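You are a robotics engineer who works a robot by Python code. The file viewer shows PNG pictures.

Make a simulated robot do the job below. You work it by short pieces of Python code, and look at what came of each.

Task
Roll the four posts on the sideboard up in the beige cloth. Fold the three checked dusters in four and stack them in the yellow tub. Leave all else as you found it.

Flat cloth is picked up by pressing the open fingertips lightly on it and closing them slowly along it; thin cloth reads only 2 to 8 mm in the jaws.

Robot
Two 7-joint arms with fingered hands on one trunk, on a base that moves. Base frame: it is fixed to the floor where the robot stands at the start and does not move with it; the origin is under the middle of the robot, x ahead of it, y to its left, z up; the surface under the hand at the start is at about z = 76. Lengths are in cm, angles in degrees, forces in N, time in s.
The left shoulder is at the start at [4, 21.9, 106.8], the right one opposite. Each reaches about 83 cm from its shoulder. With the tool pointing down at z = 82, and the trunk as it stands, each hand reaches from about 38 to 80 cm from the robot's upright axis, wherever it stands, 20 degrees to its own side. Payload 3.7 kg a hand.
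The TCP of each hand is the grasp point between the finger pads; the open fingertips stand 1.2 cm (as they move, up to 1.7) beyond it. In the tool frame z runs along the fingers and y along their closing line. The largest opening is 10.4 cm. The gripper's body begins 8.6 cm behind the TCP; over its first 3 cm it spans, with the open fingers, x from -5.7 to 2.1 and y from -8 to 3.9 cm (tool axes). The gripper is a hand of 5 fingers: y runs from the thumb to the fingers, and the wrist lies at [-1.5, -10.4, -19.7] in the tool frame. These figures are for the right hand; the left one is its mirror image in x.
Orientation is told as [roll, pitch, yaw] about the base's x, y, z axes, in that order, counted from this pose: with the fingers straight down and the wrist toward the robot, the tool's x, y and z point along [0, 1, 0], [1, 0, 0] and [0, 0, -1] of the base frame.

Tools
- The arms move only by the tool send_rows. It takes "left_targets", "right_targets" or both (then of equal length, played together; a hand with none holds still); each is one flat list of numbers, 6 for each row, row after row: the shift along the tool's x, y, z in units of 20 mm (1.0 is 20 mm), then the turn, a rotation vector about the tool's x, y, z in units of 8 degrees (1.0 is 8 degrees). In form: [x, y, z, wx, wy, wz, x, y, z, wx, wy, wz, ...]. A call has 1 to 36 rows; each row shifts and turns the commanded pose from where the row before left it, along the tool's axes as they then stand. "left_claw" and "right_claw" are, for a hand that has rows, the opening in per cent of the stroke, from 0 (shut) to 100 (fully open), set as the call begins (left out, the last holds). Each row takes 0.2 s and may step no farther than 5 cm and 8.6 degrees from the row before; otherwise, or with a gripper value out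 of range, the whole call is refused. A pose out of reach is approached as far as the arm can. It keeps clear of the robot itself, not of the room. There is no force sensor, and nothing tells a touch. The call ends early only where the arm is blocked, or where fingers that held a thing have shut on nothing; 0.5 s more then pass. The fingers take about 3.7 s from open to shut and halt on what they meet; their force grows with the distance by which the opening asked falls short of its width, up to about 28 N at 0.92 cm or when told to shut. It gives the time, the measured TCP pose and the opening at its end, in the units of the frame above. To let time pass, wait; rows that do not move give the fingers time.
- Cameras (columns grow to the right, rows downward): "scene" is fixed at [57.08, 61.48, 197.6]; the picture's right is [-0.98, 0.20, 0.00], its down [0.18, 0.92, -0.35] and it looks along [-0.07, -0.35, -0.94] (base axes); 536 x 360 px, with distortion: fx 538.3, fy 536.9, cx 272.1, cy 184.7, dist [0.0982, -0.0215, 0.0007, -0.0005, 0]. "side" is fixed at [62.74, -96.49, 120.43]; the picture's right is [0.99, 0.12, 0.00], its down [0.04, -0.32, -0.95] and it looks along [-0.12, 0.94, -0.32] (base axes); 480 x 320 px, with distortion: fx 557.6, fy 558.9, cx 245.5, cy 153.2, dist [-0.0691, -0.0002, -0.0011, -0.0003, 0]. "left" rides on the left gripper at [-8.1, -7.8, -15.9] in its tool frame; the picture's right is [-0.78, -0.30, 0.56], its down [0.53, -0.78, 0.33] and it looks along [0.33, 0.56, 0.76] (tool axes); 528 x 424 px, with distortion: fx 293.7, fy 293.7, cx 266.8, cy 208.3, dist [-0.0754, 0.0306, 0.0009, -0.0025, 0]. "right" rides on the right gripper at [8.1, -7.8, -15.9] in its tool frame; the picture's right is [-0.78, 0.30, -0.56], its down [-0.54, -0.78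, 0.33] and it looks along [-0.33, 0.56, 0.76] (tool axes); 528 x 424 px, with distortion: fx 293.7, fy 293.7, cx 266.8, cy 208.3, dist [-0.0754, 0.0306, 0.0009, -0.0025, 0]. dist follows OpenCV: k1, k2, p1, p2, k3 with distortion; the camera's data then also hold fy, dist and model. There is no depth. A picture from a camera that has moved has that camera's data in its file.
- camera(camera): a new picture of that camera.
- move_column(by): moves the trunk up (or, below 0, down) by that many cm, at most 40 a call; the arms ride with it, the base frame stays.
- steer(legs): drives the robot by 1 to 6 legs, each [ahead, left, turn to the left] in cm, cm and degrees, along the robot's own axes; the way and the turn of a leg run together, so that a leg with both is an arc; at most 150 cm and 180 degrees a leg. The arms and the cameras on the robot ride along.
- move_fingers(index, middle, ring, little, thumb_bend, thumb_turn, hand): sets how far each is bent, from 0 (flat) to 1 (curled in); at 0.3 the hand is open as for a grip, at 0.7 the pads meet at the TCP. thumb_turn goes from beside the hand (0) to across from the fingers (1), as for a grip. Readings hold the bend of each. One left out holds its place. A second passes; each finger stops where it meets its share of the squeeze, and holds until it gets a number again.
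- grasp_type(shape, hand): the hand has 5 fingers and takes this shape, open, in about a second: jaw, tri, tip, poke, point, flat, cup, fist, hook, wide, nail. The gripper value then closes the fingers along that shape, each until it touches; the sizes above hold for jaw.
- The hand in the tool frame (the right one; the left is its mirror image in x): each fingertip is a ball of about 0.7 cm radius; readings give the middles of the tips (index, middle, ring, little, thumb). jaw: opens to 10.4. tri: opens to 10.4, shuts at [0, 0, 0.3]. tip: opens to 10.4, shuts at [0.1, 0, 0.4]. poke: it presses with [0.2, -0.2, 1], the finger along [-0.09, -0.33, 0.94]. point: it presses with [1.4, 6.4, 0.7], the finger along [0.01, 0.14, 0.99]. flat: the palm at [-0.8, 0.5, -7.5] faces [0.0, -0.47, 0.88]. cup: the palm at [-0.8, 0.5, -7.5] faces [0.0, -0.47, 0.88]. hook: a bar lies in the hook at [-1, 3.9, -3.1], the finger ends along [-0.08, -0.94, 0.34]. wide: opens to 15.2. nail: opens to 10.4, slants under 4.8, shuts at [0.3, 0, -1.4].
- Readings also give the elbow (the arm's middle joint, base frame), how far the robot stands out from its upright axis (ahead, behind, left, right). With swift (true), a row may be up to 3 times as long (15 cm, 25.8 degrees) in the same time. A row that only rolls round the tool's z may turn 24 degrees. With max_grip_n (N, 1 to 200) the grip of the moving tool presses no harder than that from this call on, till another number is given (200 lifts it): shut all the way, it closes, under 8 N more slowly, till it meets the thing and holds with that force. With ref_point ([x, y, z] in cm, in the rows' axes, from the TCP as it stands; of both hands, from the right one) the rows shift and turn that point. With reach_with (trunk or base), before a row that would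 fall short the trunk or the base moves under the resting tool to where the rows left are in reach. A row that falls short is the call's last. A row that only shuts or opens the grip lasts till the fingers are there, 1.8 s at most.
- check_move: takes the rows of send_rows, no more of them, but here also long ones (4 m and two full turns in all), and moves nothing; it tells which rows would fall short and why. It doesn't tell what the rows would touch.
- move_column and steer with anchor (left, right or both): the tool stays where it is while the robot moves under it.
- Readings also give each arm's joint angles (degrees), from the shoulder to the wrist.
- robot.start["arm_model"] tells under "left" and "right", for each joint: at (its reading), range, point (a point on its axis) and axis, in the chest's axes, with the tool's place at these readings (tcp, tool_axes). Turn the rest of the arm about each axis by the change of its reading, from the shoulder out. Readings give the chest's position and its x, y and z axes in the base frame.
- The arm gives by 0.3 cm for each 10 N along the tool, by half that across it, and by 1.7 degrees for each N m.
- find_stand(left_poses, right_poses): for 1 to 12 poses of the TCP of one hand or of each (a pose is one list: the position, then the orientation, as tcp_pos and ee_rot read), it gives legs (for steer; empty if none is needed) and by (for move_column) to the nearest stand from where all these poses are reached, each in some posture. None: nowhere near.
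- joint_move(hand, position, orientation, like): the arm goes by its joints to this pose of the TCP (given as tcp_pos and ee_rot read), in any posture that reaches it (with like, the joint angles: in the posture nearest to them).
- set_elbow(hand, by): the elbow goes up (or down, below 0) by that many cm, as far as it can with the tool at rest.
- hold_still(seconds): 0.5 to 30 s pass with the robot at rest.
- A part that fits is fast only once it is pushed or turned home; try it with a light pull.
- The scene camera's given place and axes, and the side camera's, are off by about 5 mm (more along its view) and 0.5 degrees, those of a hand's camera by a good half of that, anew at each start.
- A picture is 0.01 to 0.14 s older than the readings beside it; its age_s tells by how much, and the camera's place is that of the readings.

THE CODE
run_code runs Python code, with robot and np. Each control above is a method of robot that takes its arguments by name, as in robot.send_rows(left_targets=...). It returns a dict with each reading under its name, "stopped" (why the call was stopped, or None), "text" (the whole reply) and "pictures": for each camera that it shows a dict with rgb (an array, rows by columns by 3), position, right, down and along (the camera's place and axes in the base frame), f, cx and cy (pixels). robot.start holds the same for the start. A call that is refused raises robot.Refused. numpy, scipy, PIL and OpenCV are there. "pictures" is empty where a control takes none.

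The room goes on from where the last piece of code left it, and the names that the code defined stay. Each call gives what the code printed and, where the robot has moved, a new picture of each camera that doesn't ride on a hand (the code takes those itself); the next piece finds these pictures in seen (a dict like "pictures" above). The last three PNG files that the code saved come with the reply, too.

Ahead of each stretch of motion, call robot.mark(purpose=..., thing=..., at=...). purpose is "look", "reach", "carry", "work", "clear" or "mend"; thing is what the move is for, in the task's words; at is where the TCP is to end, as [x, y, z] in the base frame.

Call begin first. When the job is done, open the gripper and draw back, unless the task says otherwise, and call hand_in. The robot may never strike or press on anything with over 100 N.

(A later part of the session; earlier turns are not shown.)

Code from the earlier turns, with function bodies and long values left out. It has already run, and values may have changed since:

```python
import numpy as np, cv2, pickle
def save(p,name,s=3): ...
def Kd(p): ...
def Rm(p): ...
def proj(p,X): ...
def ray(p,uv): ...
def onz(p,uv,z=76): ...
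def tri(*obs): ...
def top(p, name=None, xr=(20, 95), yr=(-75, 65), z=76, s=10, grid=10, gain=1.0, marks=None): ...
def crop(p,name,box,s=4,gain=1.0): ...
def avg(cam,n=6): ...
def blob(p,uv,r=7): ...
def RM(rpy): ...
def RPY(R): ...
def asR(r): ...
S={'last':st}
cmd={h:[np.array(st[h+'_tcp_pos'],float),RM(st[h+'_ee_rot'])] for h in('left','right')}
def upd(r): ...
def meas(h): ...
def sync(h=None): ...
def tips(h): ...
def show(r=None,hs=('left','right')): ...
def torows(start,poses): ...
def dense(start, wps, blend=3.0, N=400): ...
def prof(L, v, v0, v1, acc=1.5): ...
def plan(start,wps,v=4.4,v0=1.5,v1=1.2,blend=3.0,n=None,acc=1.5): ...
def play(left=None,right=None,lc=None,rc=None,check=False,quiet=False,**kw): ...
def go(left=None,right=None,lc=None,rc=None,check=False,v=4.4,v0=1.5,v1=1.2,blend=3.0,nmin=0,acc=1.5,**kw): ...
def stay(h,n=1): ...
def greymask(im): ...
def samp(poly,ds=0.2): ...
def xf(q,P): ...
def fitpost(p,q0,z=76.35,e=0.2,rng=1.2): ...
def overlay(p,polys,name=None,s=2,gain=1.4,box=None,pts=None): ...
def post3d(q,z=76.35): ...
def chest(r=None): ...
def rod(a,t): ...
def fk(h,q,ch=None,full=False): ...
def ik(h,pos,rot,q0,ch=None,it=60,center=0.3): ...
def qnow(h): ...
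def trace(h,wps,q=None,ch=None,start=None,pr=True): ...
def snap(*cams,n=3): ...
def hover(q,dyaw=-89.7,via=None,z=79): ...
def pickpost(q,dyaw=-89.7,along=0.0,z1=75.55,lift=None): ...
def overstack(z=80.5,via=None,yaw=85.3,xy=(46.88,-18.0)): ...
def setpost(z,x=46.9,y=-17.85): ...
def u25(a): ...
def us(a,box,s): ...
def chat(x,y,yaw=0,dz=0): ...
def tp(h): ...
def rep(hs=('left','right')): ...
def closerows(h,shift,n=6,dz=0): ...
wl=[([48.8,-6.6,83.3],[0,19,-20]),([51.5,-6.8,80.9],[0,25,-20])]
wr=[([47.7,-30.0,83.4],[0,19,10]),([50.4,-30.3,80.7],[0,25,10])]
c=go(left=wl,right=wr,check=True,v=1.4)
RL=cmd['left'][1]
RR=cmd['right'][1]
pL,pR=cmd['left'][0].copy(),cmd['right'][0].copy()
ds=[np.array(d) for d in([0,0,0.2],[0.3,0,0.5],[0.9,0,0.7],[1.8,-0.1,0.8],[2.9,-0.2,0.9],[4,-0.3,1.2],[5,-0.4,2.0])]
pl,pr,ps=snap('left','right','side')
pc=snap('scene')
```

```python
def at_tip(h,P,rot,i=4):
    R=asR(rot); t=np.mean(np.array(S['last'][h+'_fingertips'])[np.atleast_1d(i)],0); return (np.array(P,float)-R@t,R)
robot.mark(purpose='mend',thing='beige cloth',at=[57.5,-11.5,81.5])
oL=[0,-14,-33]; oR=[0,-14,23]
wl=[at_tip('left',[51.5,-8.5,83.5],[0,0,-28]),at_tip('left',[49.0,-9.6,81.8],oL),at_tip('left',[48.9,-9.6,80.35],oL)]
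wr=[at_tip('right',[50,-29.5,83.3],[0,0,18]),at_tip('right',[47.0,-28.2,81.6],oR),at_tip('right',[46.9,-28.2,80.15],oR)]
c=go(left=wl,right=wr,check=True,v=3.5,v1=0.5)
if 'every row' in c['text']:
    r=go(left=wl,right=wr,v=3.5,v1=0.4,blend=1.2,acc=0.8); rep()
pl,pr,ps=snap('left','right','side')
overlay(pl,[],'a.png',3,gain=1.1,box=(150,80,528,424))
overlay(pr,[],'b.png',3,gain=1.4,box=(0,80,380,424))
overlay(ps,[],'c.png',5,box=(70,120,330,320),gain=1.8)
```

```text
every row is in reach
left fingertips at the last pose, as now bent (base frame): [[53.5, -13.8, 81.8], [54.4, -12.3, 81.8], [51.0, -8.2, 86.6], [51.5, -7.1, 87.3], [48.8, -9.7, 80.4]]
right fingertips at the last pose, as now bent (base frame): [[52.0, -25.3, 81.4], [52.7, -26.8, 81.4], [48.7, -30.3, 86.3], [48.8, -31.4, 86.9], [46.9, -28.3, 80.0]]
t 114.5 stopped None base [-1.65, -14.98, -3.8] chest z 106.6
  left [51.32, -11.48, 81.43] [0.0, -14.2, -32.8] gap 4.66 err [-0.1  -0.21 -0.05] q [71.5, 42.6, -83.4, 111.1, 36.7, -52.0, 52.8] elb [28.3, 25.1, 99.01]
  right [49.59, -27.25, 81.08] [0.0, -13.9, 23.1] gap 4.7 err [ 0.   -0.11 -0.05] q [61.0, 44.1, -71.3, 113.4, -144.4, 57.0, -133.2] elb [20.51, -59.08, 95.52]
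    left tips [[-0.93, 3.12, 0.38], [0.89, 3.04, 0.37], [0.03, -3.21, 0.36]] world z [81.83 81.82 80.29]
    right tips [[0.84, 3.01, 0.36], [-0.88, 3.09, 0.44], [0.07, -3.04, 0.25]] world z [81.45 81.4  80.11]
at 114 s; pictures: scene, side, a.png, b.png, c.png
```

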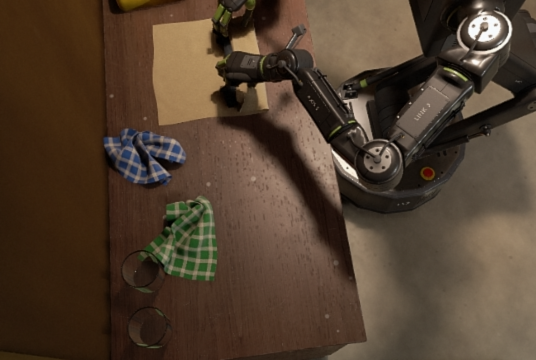

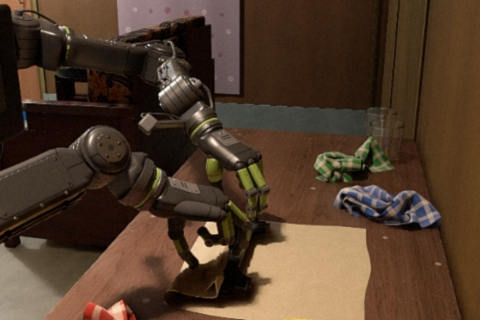

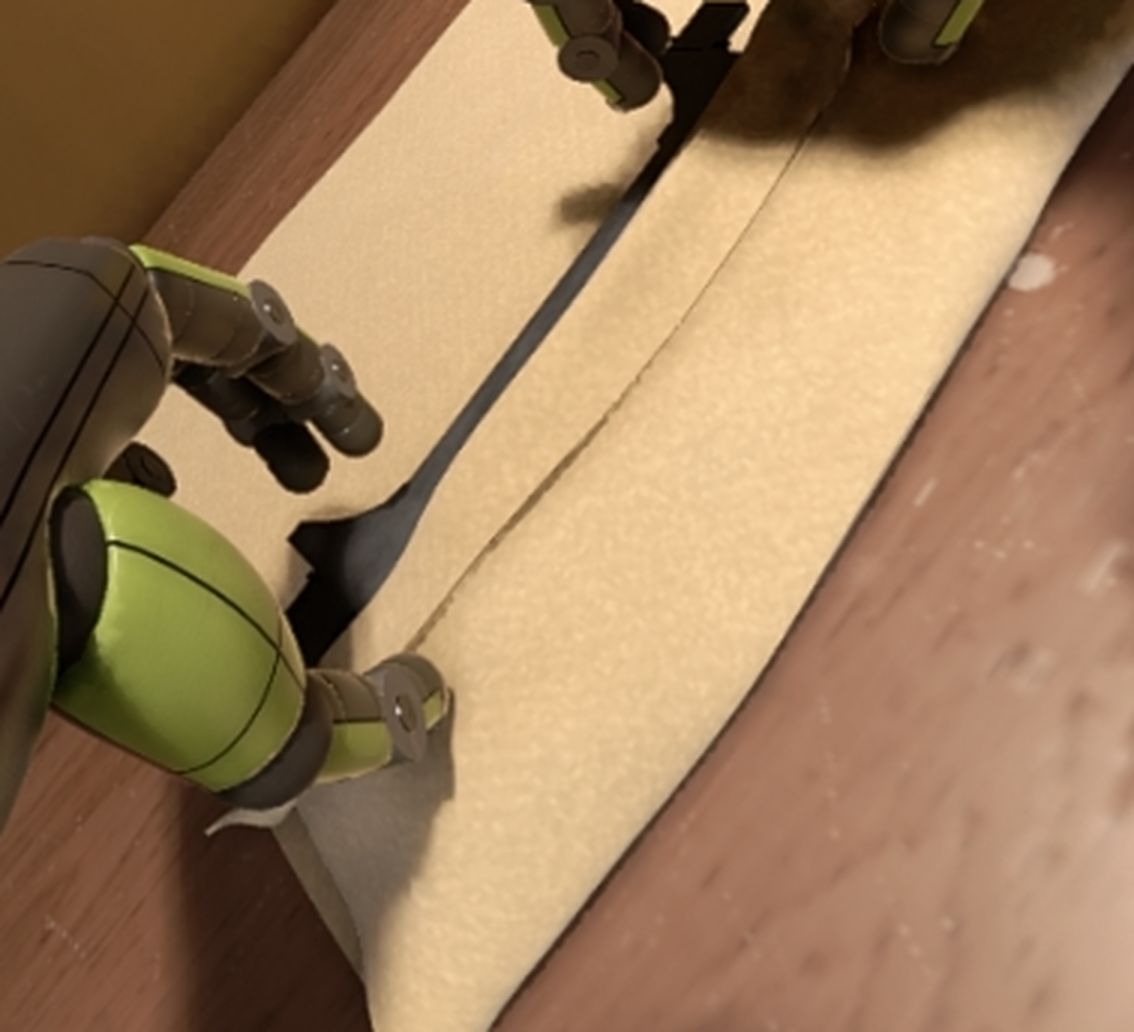

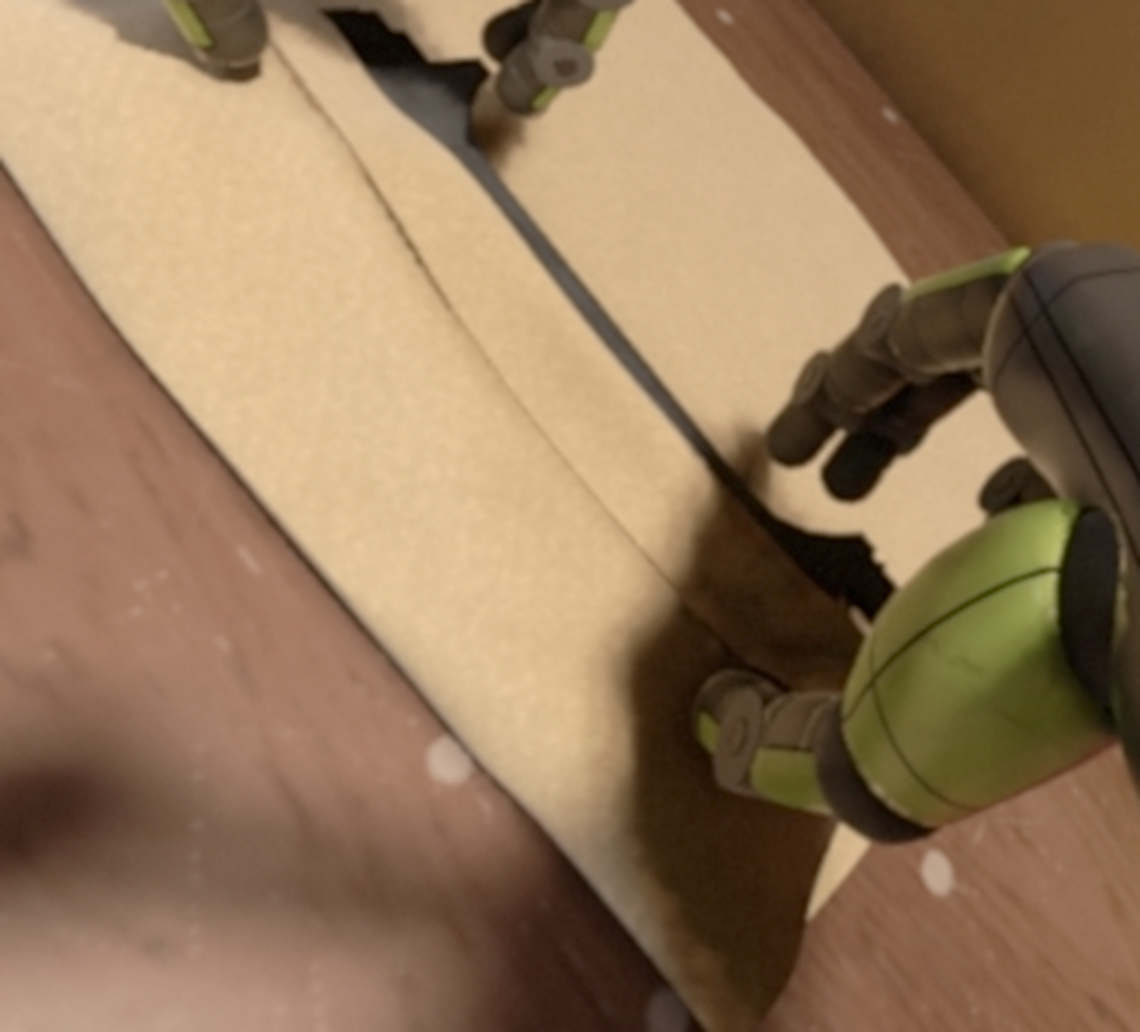

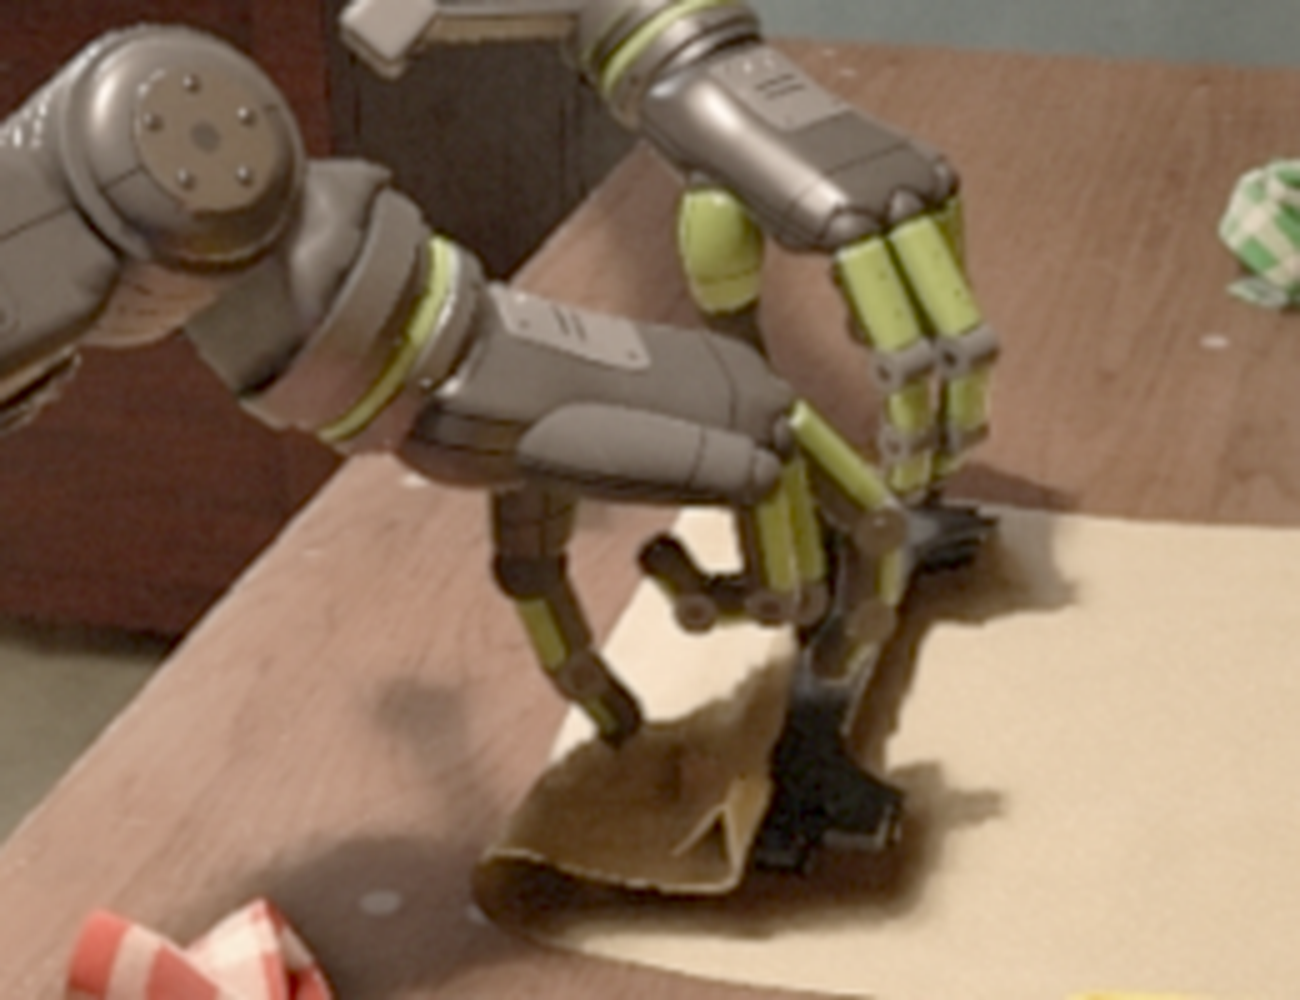

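```python
pL,pR=cmd['left'][0].copy(),cmd['right'][0].copy()
r=go(left=[(pL+[0.5,-0.05,-0.25],),(pL+[6,-0.5,-0.3],)],right=[(pR+[0.5,-0.05,-0.25],),(pR+[6.2,-0.5,-0.3],)],v=0.8,v0=0.4,v1=0.5,blend=0.2,acc=0.3); rep()
pl,pr,ps=snap('left','right','side')
overlay(pl,[],'a.png',3,gain=1.1,box=(150,80,528,424))
overlay(pr,[],'b.png',3,gain=1.4,box=(0,80,380,424))
overlay(ps,[],'c.png',5,box=(70,120,330,320),gain=1.8)
```

```text
t 116.6 stopped None base [-1.65, -14.98, -3.8] chest z 106.55
  left [57.4, -11.99, 81.06] [0.0, -14.1, -32.8] gap 4.66 err [-0.02 -0.22 -0.12] q [74.7, 37.1, -85.1, 96.1, 44.0, -45.0, 44.8] elb [30.31, 22.51, 99.8]
  right [55.79, -27.67, 80.74] [0.1, -13.7, 23.2] gap 4.7 err [ 0.   -0.03 -0.09] q [64.8, 38.5, -72.1, 98.3, -137.9, 50.9, -141.7] elb [23.09, -56.8, 96.11]
    left tips [[-0.93, 3.12, 0.38], [0.89, 3.04, 0.37], [0.03, -3.21, 0.36]] world z [81.45 81.44 79.93]
    right tips [[0.84, 3.01, 0.36], [-0.88, 3.09, 0.44], [0.07, -3.04, 0.25]] world z [81.1  81.04 79.78]
at 117 s; pictures: scene, side, a.png, b.png, c.png
```

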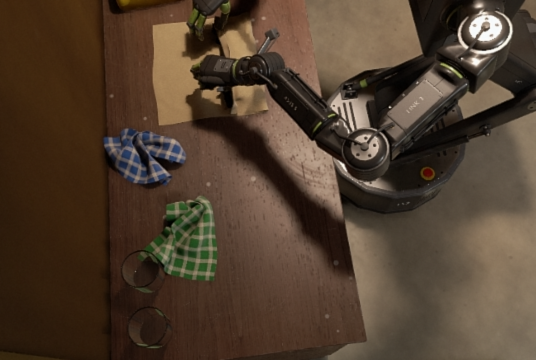

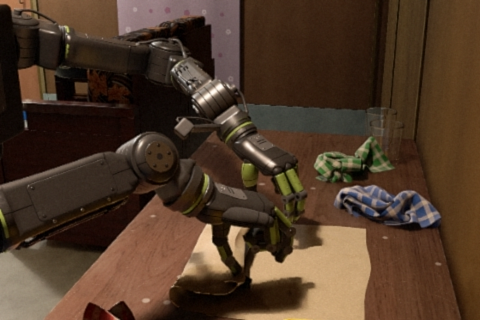

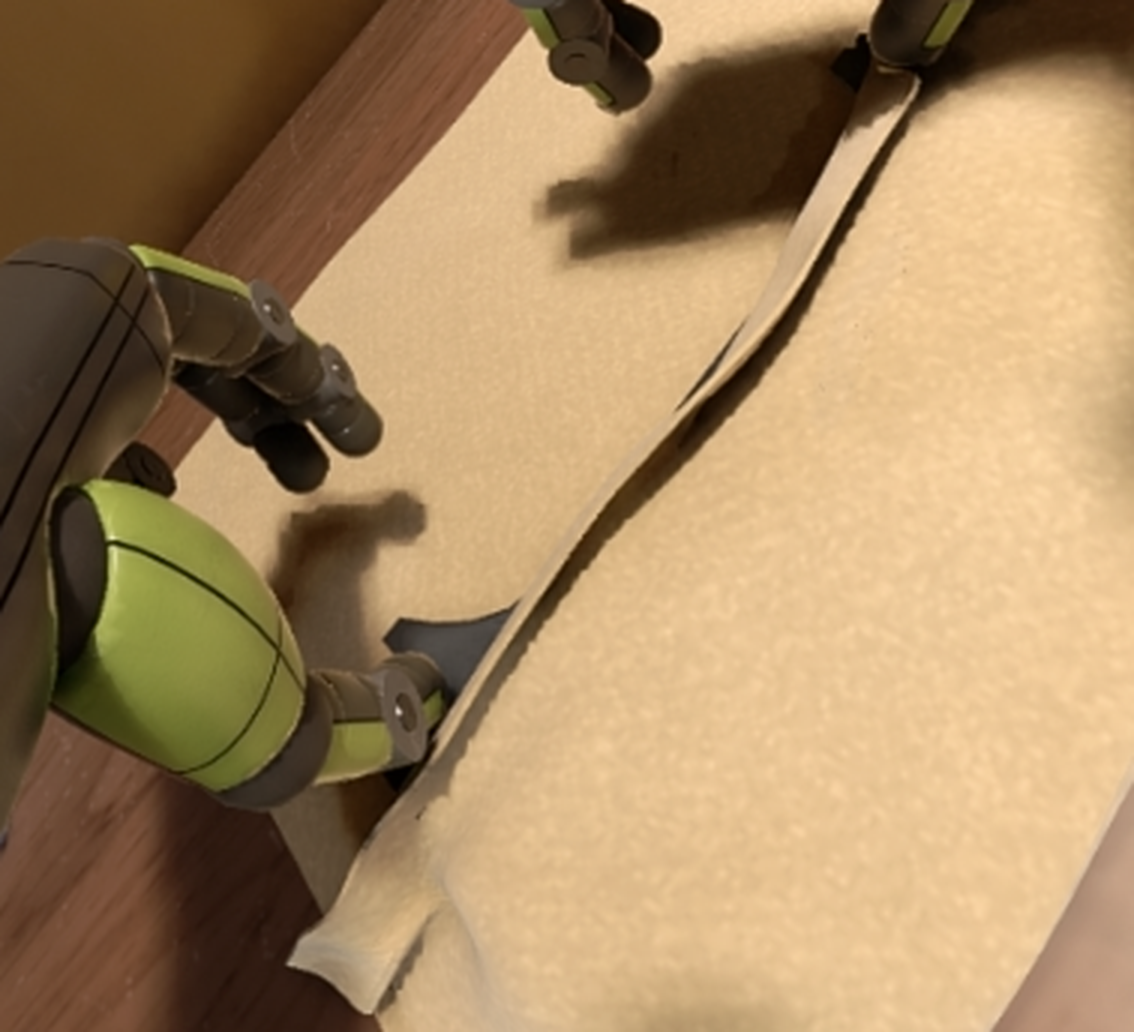

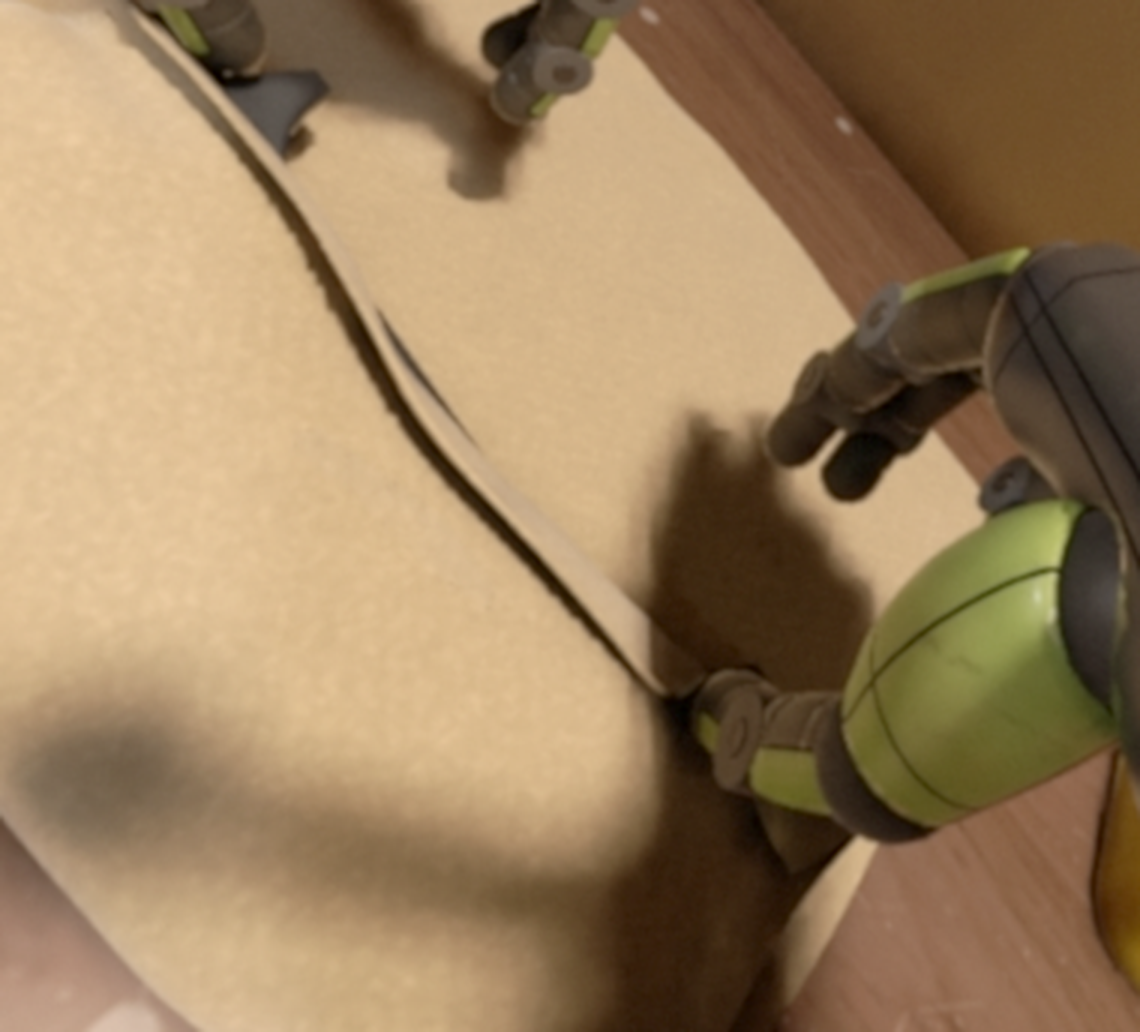

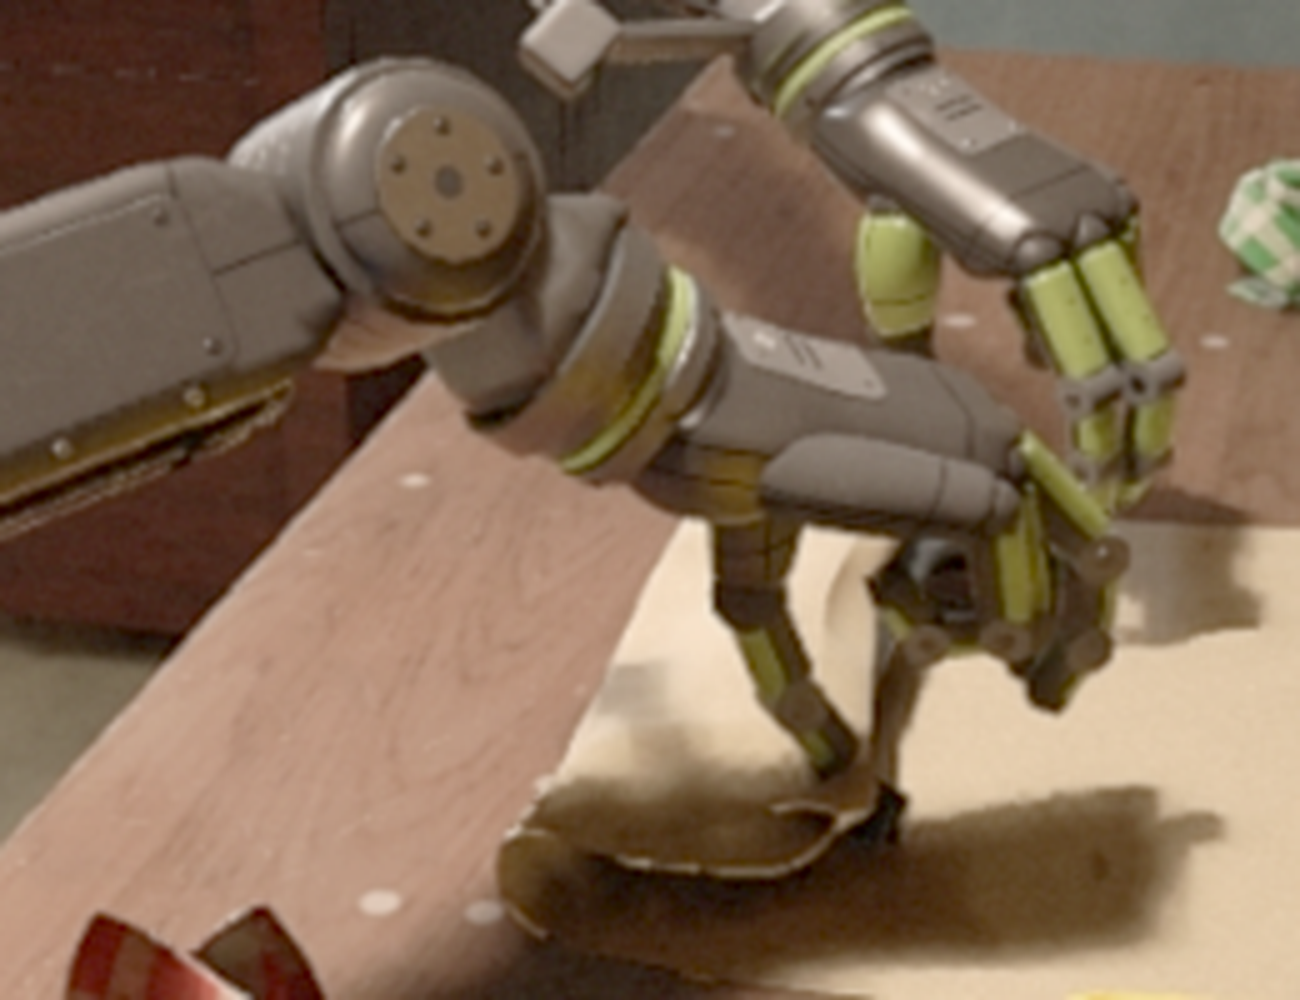

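```python
pL,pR=cmd['left'][0].copy(),cmd['right'][0].copy()
robot.mark(purpose='reach',thing='beige cloth',at=[71,-8,77.5])
wl=[(pL+[1.2,-0.1,0.5],),(pL+[4,0.8,2.2],[0,-10,-28]),([71,-8,80],[0,0,-13])]
wr=[(pR+[1.8,-0.1,0.1],),(pR+[4.5,-1,2.2],[0,-10,18]),([68.7,-32,79.8],[0,0,3])]
c=go(left=wl+[([71.5,-8,77.4],)],right=wr+[([69,-32,77.2],)],check=True)
if 'every row' in c['text']:
    r=go(left=wl,right=wr,v=3,v0=0.7,v1=0.8,blend=1.2,acc=0.6,lc=33,rc=33); rep()
pl,pr,ps,pc=snap('left','right','side','scene')
top(pl,'a.png',xr=(58,82),yr=(-26,2),s=30,z=76.3,grid=2,gain=1.0,marks=tp('left'))
top(pr,'b.png',xr=(58,82),yr=(-42,-14),s=30,z=76.3,grid=2,gain=1.2,marks=tp('right'))
overlay(ps,[],'c.png',5,box=(130,150,400,320),gain=1.6)
```

```text
every row is in reach
left fingertips at the last pose, as now bent (base frame): [[74.3, -9.7, 77.0], [74.6, -7.9, 77.0], [71.3, -5.5, 82.9], [71.5, -4.3, 83.6], [68.3, -7.4, 77.1]]
right fingertips at the last pose, as now bent (base frame): [[71.9, -31.1, 76.8], [72.1, -32.8, 76.8], [68.4, -34.6, 82.8], [68.3, -35.7, 83.3], [65.9, -32.2, 76.9]]
t 119.7 stopped None base [-1.66, -14.98, -3.8] chest z 106.63
  left [70.9, -8.1, 80.03] [0.2, -0.1, -13.0] gap 3.36 err [-0.1  -0.1   0.03] q [81.3, 12.5, -83.7, 41.0, 66.1, -51.7, 24.8] elb [34.9, 9.49, 102.1]
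  right [68.67, -32.07, 79.75] [-0.1, -0.1, 3.0] gap 3.24 err [-0.03 -0.07 -0.05] q [76.7, 14.0, -72.7, 45.2, -125.0, 56.5, -153.0] elb [30.69, -44.9, 100.09]
    left tips [[-0.83, 2.45, 0.43], [0.9, 2.55, 0.28], [-0.05, -2.5, 0.33]] world z [79.6  79.76 79.7 ]
    right tips [[0.83, 2.5, 0.41], [-0.87, 2.36, 0.37], [0.05, -2.47, 0.29]] world z [79.34 79.39 79.46]
at 120 s; pictures: scene, side, a.png, b.png, c.png
```

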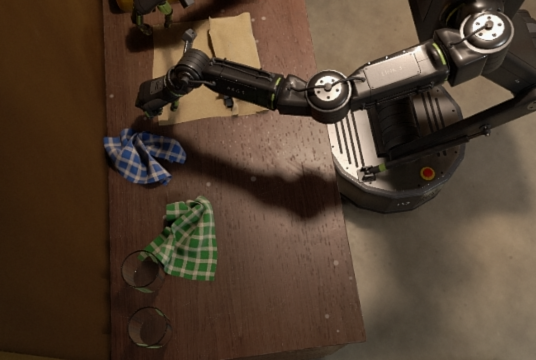

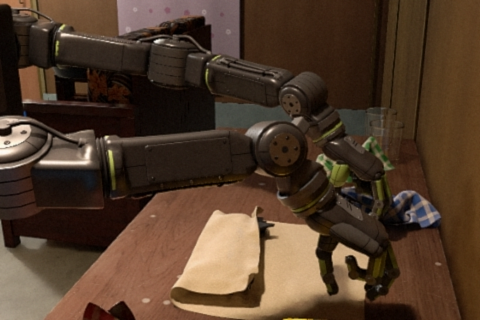

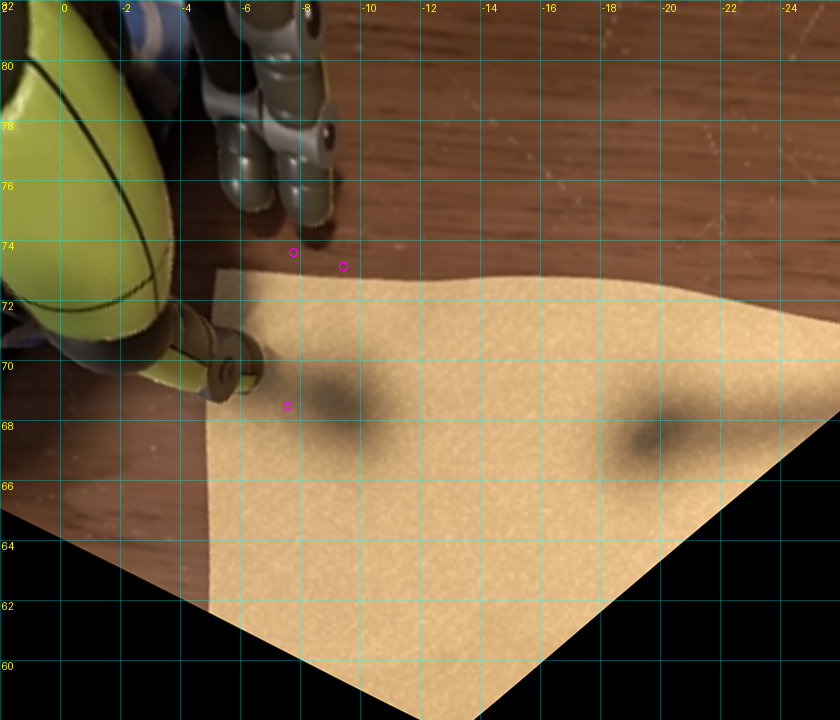

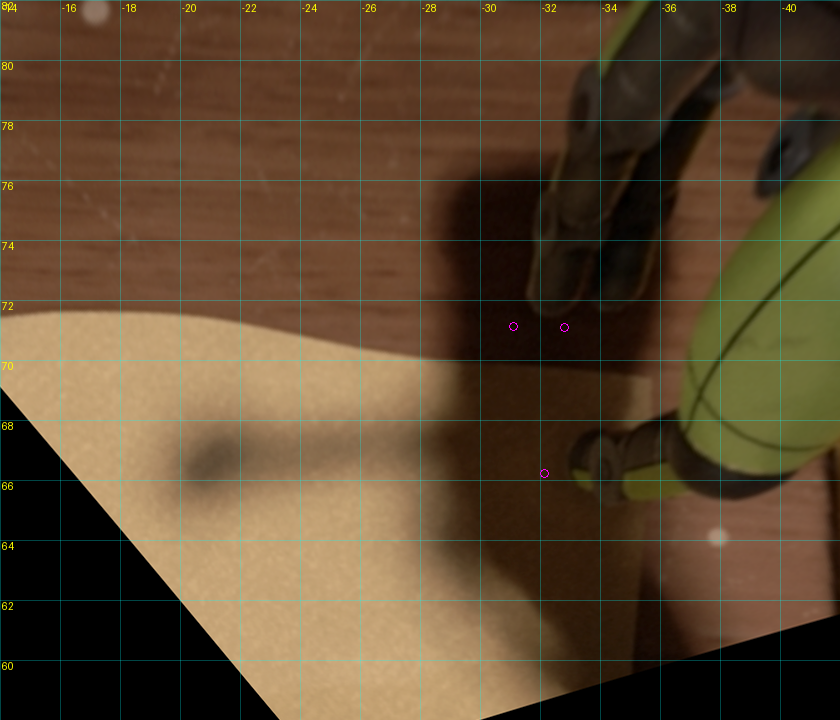

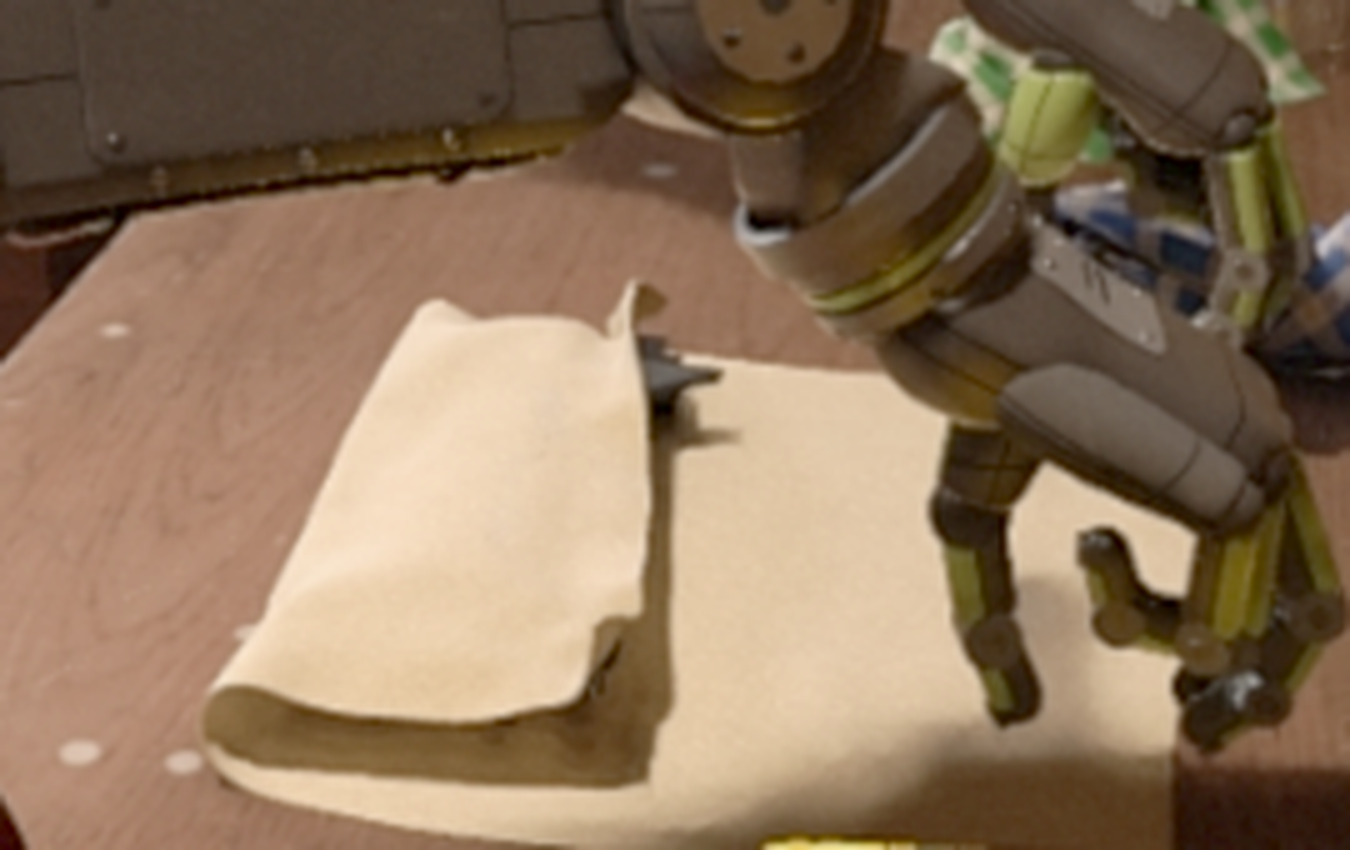

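```python
def land(tg,zs,lo=0.09,hi=0.2,maxn=3):
    # tg: {hand:(xy,R)}, zs: {hand: first aim}; ends with a light preload
    e0={h:meas(h)[0][2]-cmd[h][0][2] for h in tg}
    a={h:plan(cmd[h],[(np.r_[tg[h][0],zs[h]+0.8],tg[h][1]),(np.r_[tg[h][0],zs[h]],tg[h][1])],v=1.6,v0=0.8,v1=0.3,blend=0.3,acc=0.5) for h in tg}
    play(a.get('left'),a.get('right'),quiet=True)
    for i in range(maxn):
        a={}
        for h in tg:
            e=meas(h)[0][2]-cmd[h][0][2]-e0[h]; print(h,'z %.2f preload %.2f'%(meas(h)[0][2],e),'tips z',tips(h)[[0,1,4],2].round(2))
            if e<0.05: a[h]=[(cmd[h][0]-[0,0,0.2],cmd[h][1])]
            elif e>hi: a[h]=[(cmd[h][0]+[0,0,e-0.12],cmd[h][1])]
        if not a: break
        play(a.get('left'),a.get('right'),quiet=True)
land({'left':([71.55,-8.0],RM([0,0,-13])),'right':([68.7,-32],RM([0,0,3]))},{'left':77.35,'right':77.15}); show()
pl,pr=snap('left','right')
overlay(pl,[],'a.png',5,box=(170,150,370,350),gain=1.1)
overlay(pr,[],'b.png',5,box=(170,150,370,350),gain=2)
```

```text
left z 77.40 preload 0.02 tips z [76.97 77.13 77.07]
right z 77.06 preload -0.04 tips z [76.65 76.69 76.77]
left z 77.37 preload 0.19 tips z [76.94 77.1  77.04]
right z 76.93 preload 0.03 tips z [76.52 76.56 76.64]
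left z 77.34 preload 0.16 tips z [76.9  77.07 77.01]
right z 76.75 preload 0.05 tips z [76.34 76.38 76.46]
t 122.2 stopped None base [-1.65, -14.98, -3.8] chest z 106.63
  left [71.51, -8.06, 77.34] [0.2, -0.1, -12.9] gap 3.62 err [-0.04 -0.06  0.19] q [78.8, 9.0, -82.6, 33.3, 66.8, -48.3, 20.3] elb [34.8, 7.59, 100.8]
  right [68.62, -32.02, 76.75] [0.0, -0.1, 3.1] gap 3.22 err [-0.08 -0.02  0.  ] q [74.4, 12.8, -73.5, 42.4, -125.5, 52.9, -153.5] elb [30.48, -44.2, 98.8]
at 122 s; pictures: scene, side, a.png, b.png
```

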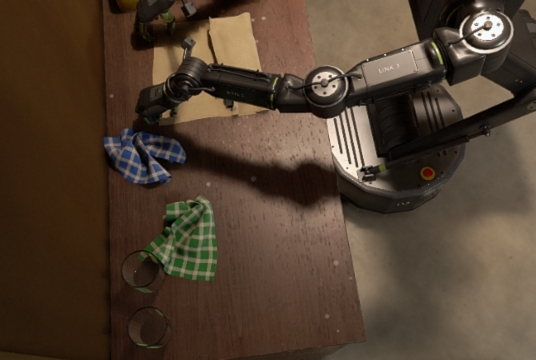

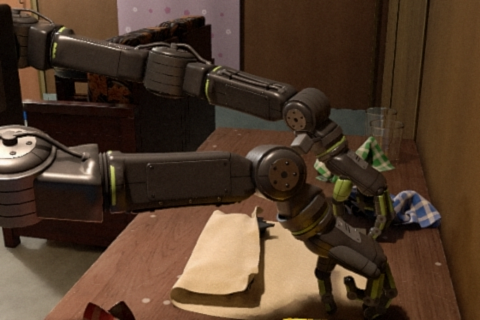

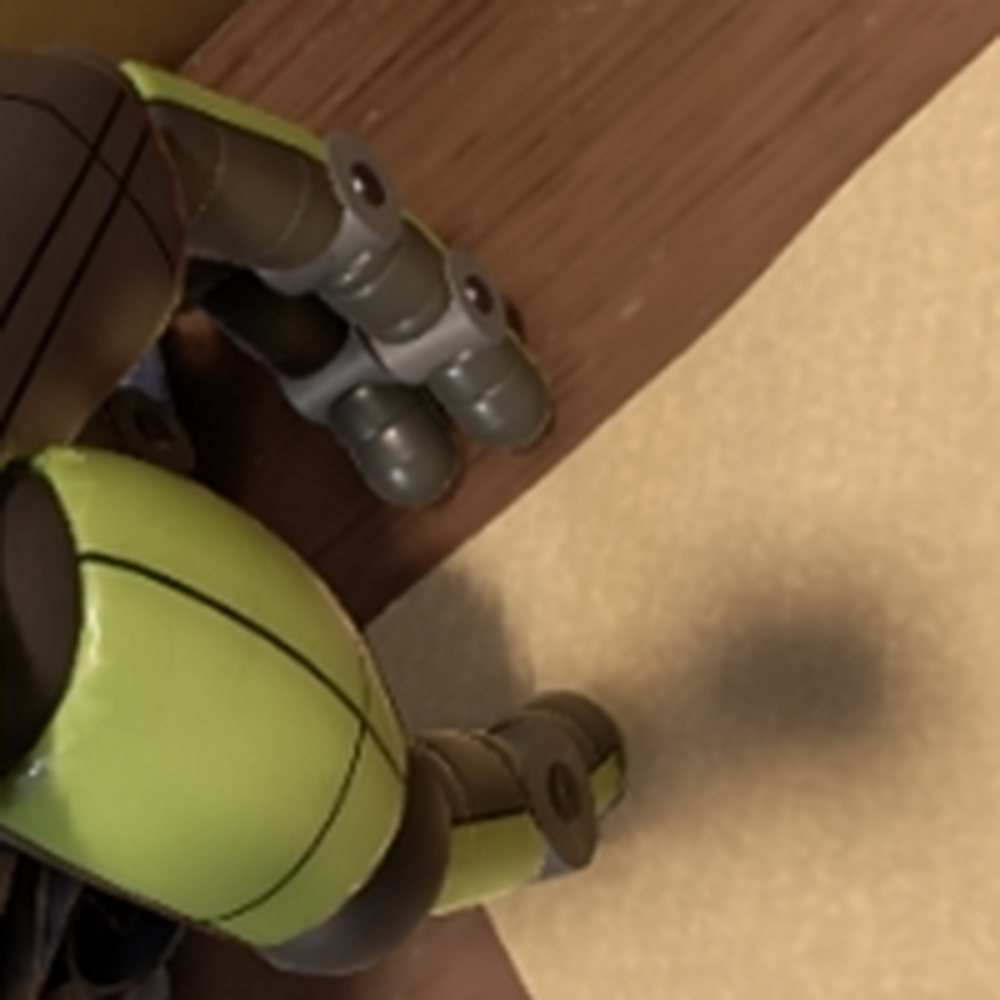

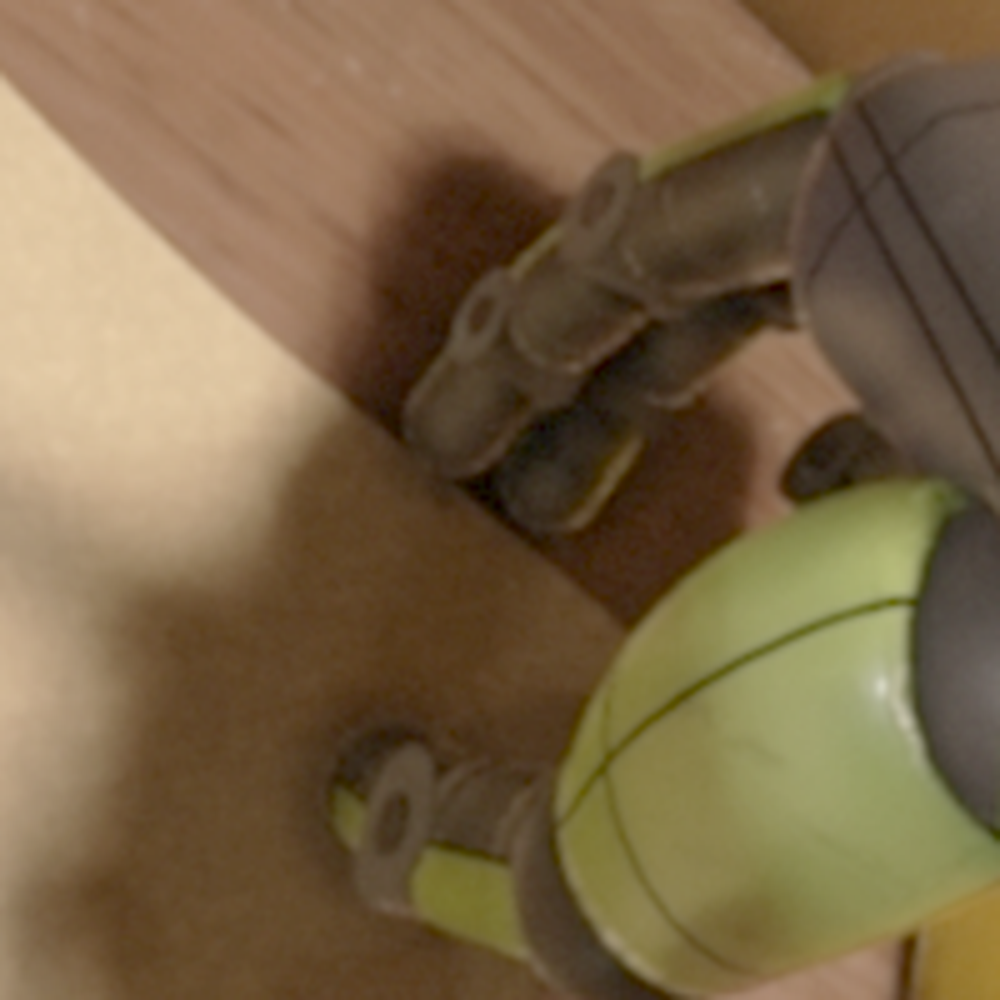

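```python
r=play(left=[(cmd['left'][0]+[0,0,0.05],cmd['left'][1])],right=[(cmd['right'][0]-[0,0,0.15],cmd['right'][1])]); rep()
eR=r['right_tcp_pos'][2]-cmd['right'][0][2]
if eR>0.04:
    r=play(left=closerows('left',-1.5,7),right=closerows('right',-1.5,7),lc=0,rc=0,max_grip_n=15); rep()
pl,pr,ps=snap('left','right','side')
overlay(pl,[],'a.png',5,box=(170,150,370,350),gain=1.1)
overlay(pr,[],'b.png',5,box=(170,150,370,350),gain=2)
overlay(ps,[],'c.png',6,box=(270,180,440,320),gain=1.8)
```

```text
t 122.8 stopped None base [-1.65, -14.98, -3.8] chest z 106.63
  left [71.5, -8.06, 77.39] [0.2, -0.1, -12.9] gap 3.43 err [-0.05 -0.06  0.19] q [78.8, 9.0, -82.5, 33.2, 66.9, -48.3, 20.2] elb [34.8, 7.59, 100.8]
  right [68.64, -32.03, 76.71] [-0.1, 0.0, 3.1] gap 3.36 err [-0.06 -0.03  0.11] q [74.4, 12.5, -73.4, 41.8, -125.3, 52.8, -153.9] elb [30.49, -44.0, 98.8]
    left tips [[-0.8, 2.38, 0.44], [0.9, 2.55, 0.28], [-0.05, -2.5, 0.33]] world z [76.95 77.12 77.06]
    right tips [[0.83, 2.5, 0.41], [-0.87, 2.36, 0.37], [0.05, -2.47, 0.29]] world z [76.3  76.34 76.42]
t 124.6 stopped None base [-1.65, -14.98, -3.8] chest z 106.62
  left [70.01, -7.74, 77.45] [0.2, -0.2, -12.9] gap 0.0 err [-0.08 -0.08  0.25] q [78.4, 14.3, -83.9, 44.1, 63.3, -49.9, 27.5] elb [34.5, 10.49, 100.6]
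  right [67.22, -32.13, 76.94] [-0.1, -0.4, 3.1] gap 0.0 err [ 0.02 -0.05  0.34] q [73.5, 16.6, -74.3, 50.4, -127.4, 54.7, -148.9] elb [29.8, -46.2, 98.39]
    left tips [[-0.99, 0.51, 0.51], [0.82, 0.52, 0.43], [0.01, -1.0, 0.45]] world z [76.94 77.02 77.  ]
    right tips [[0.87, 0.19, 0.4], [-0.71, 0.45, 0.49], [0.02, -0.97, 0.4]] world z [76.54 76.45 76.53]
at 126 s; pictures: scene, side, a.png, b.png, c.png
```

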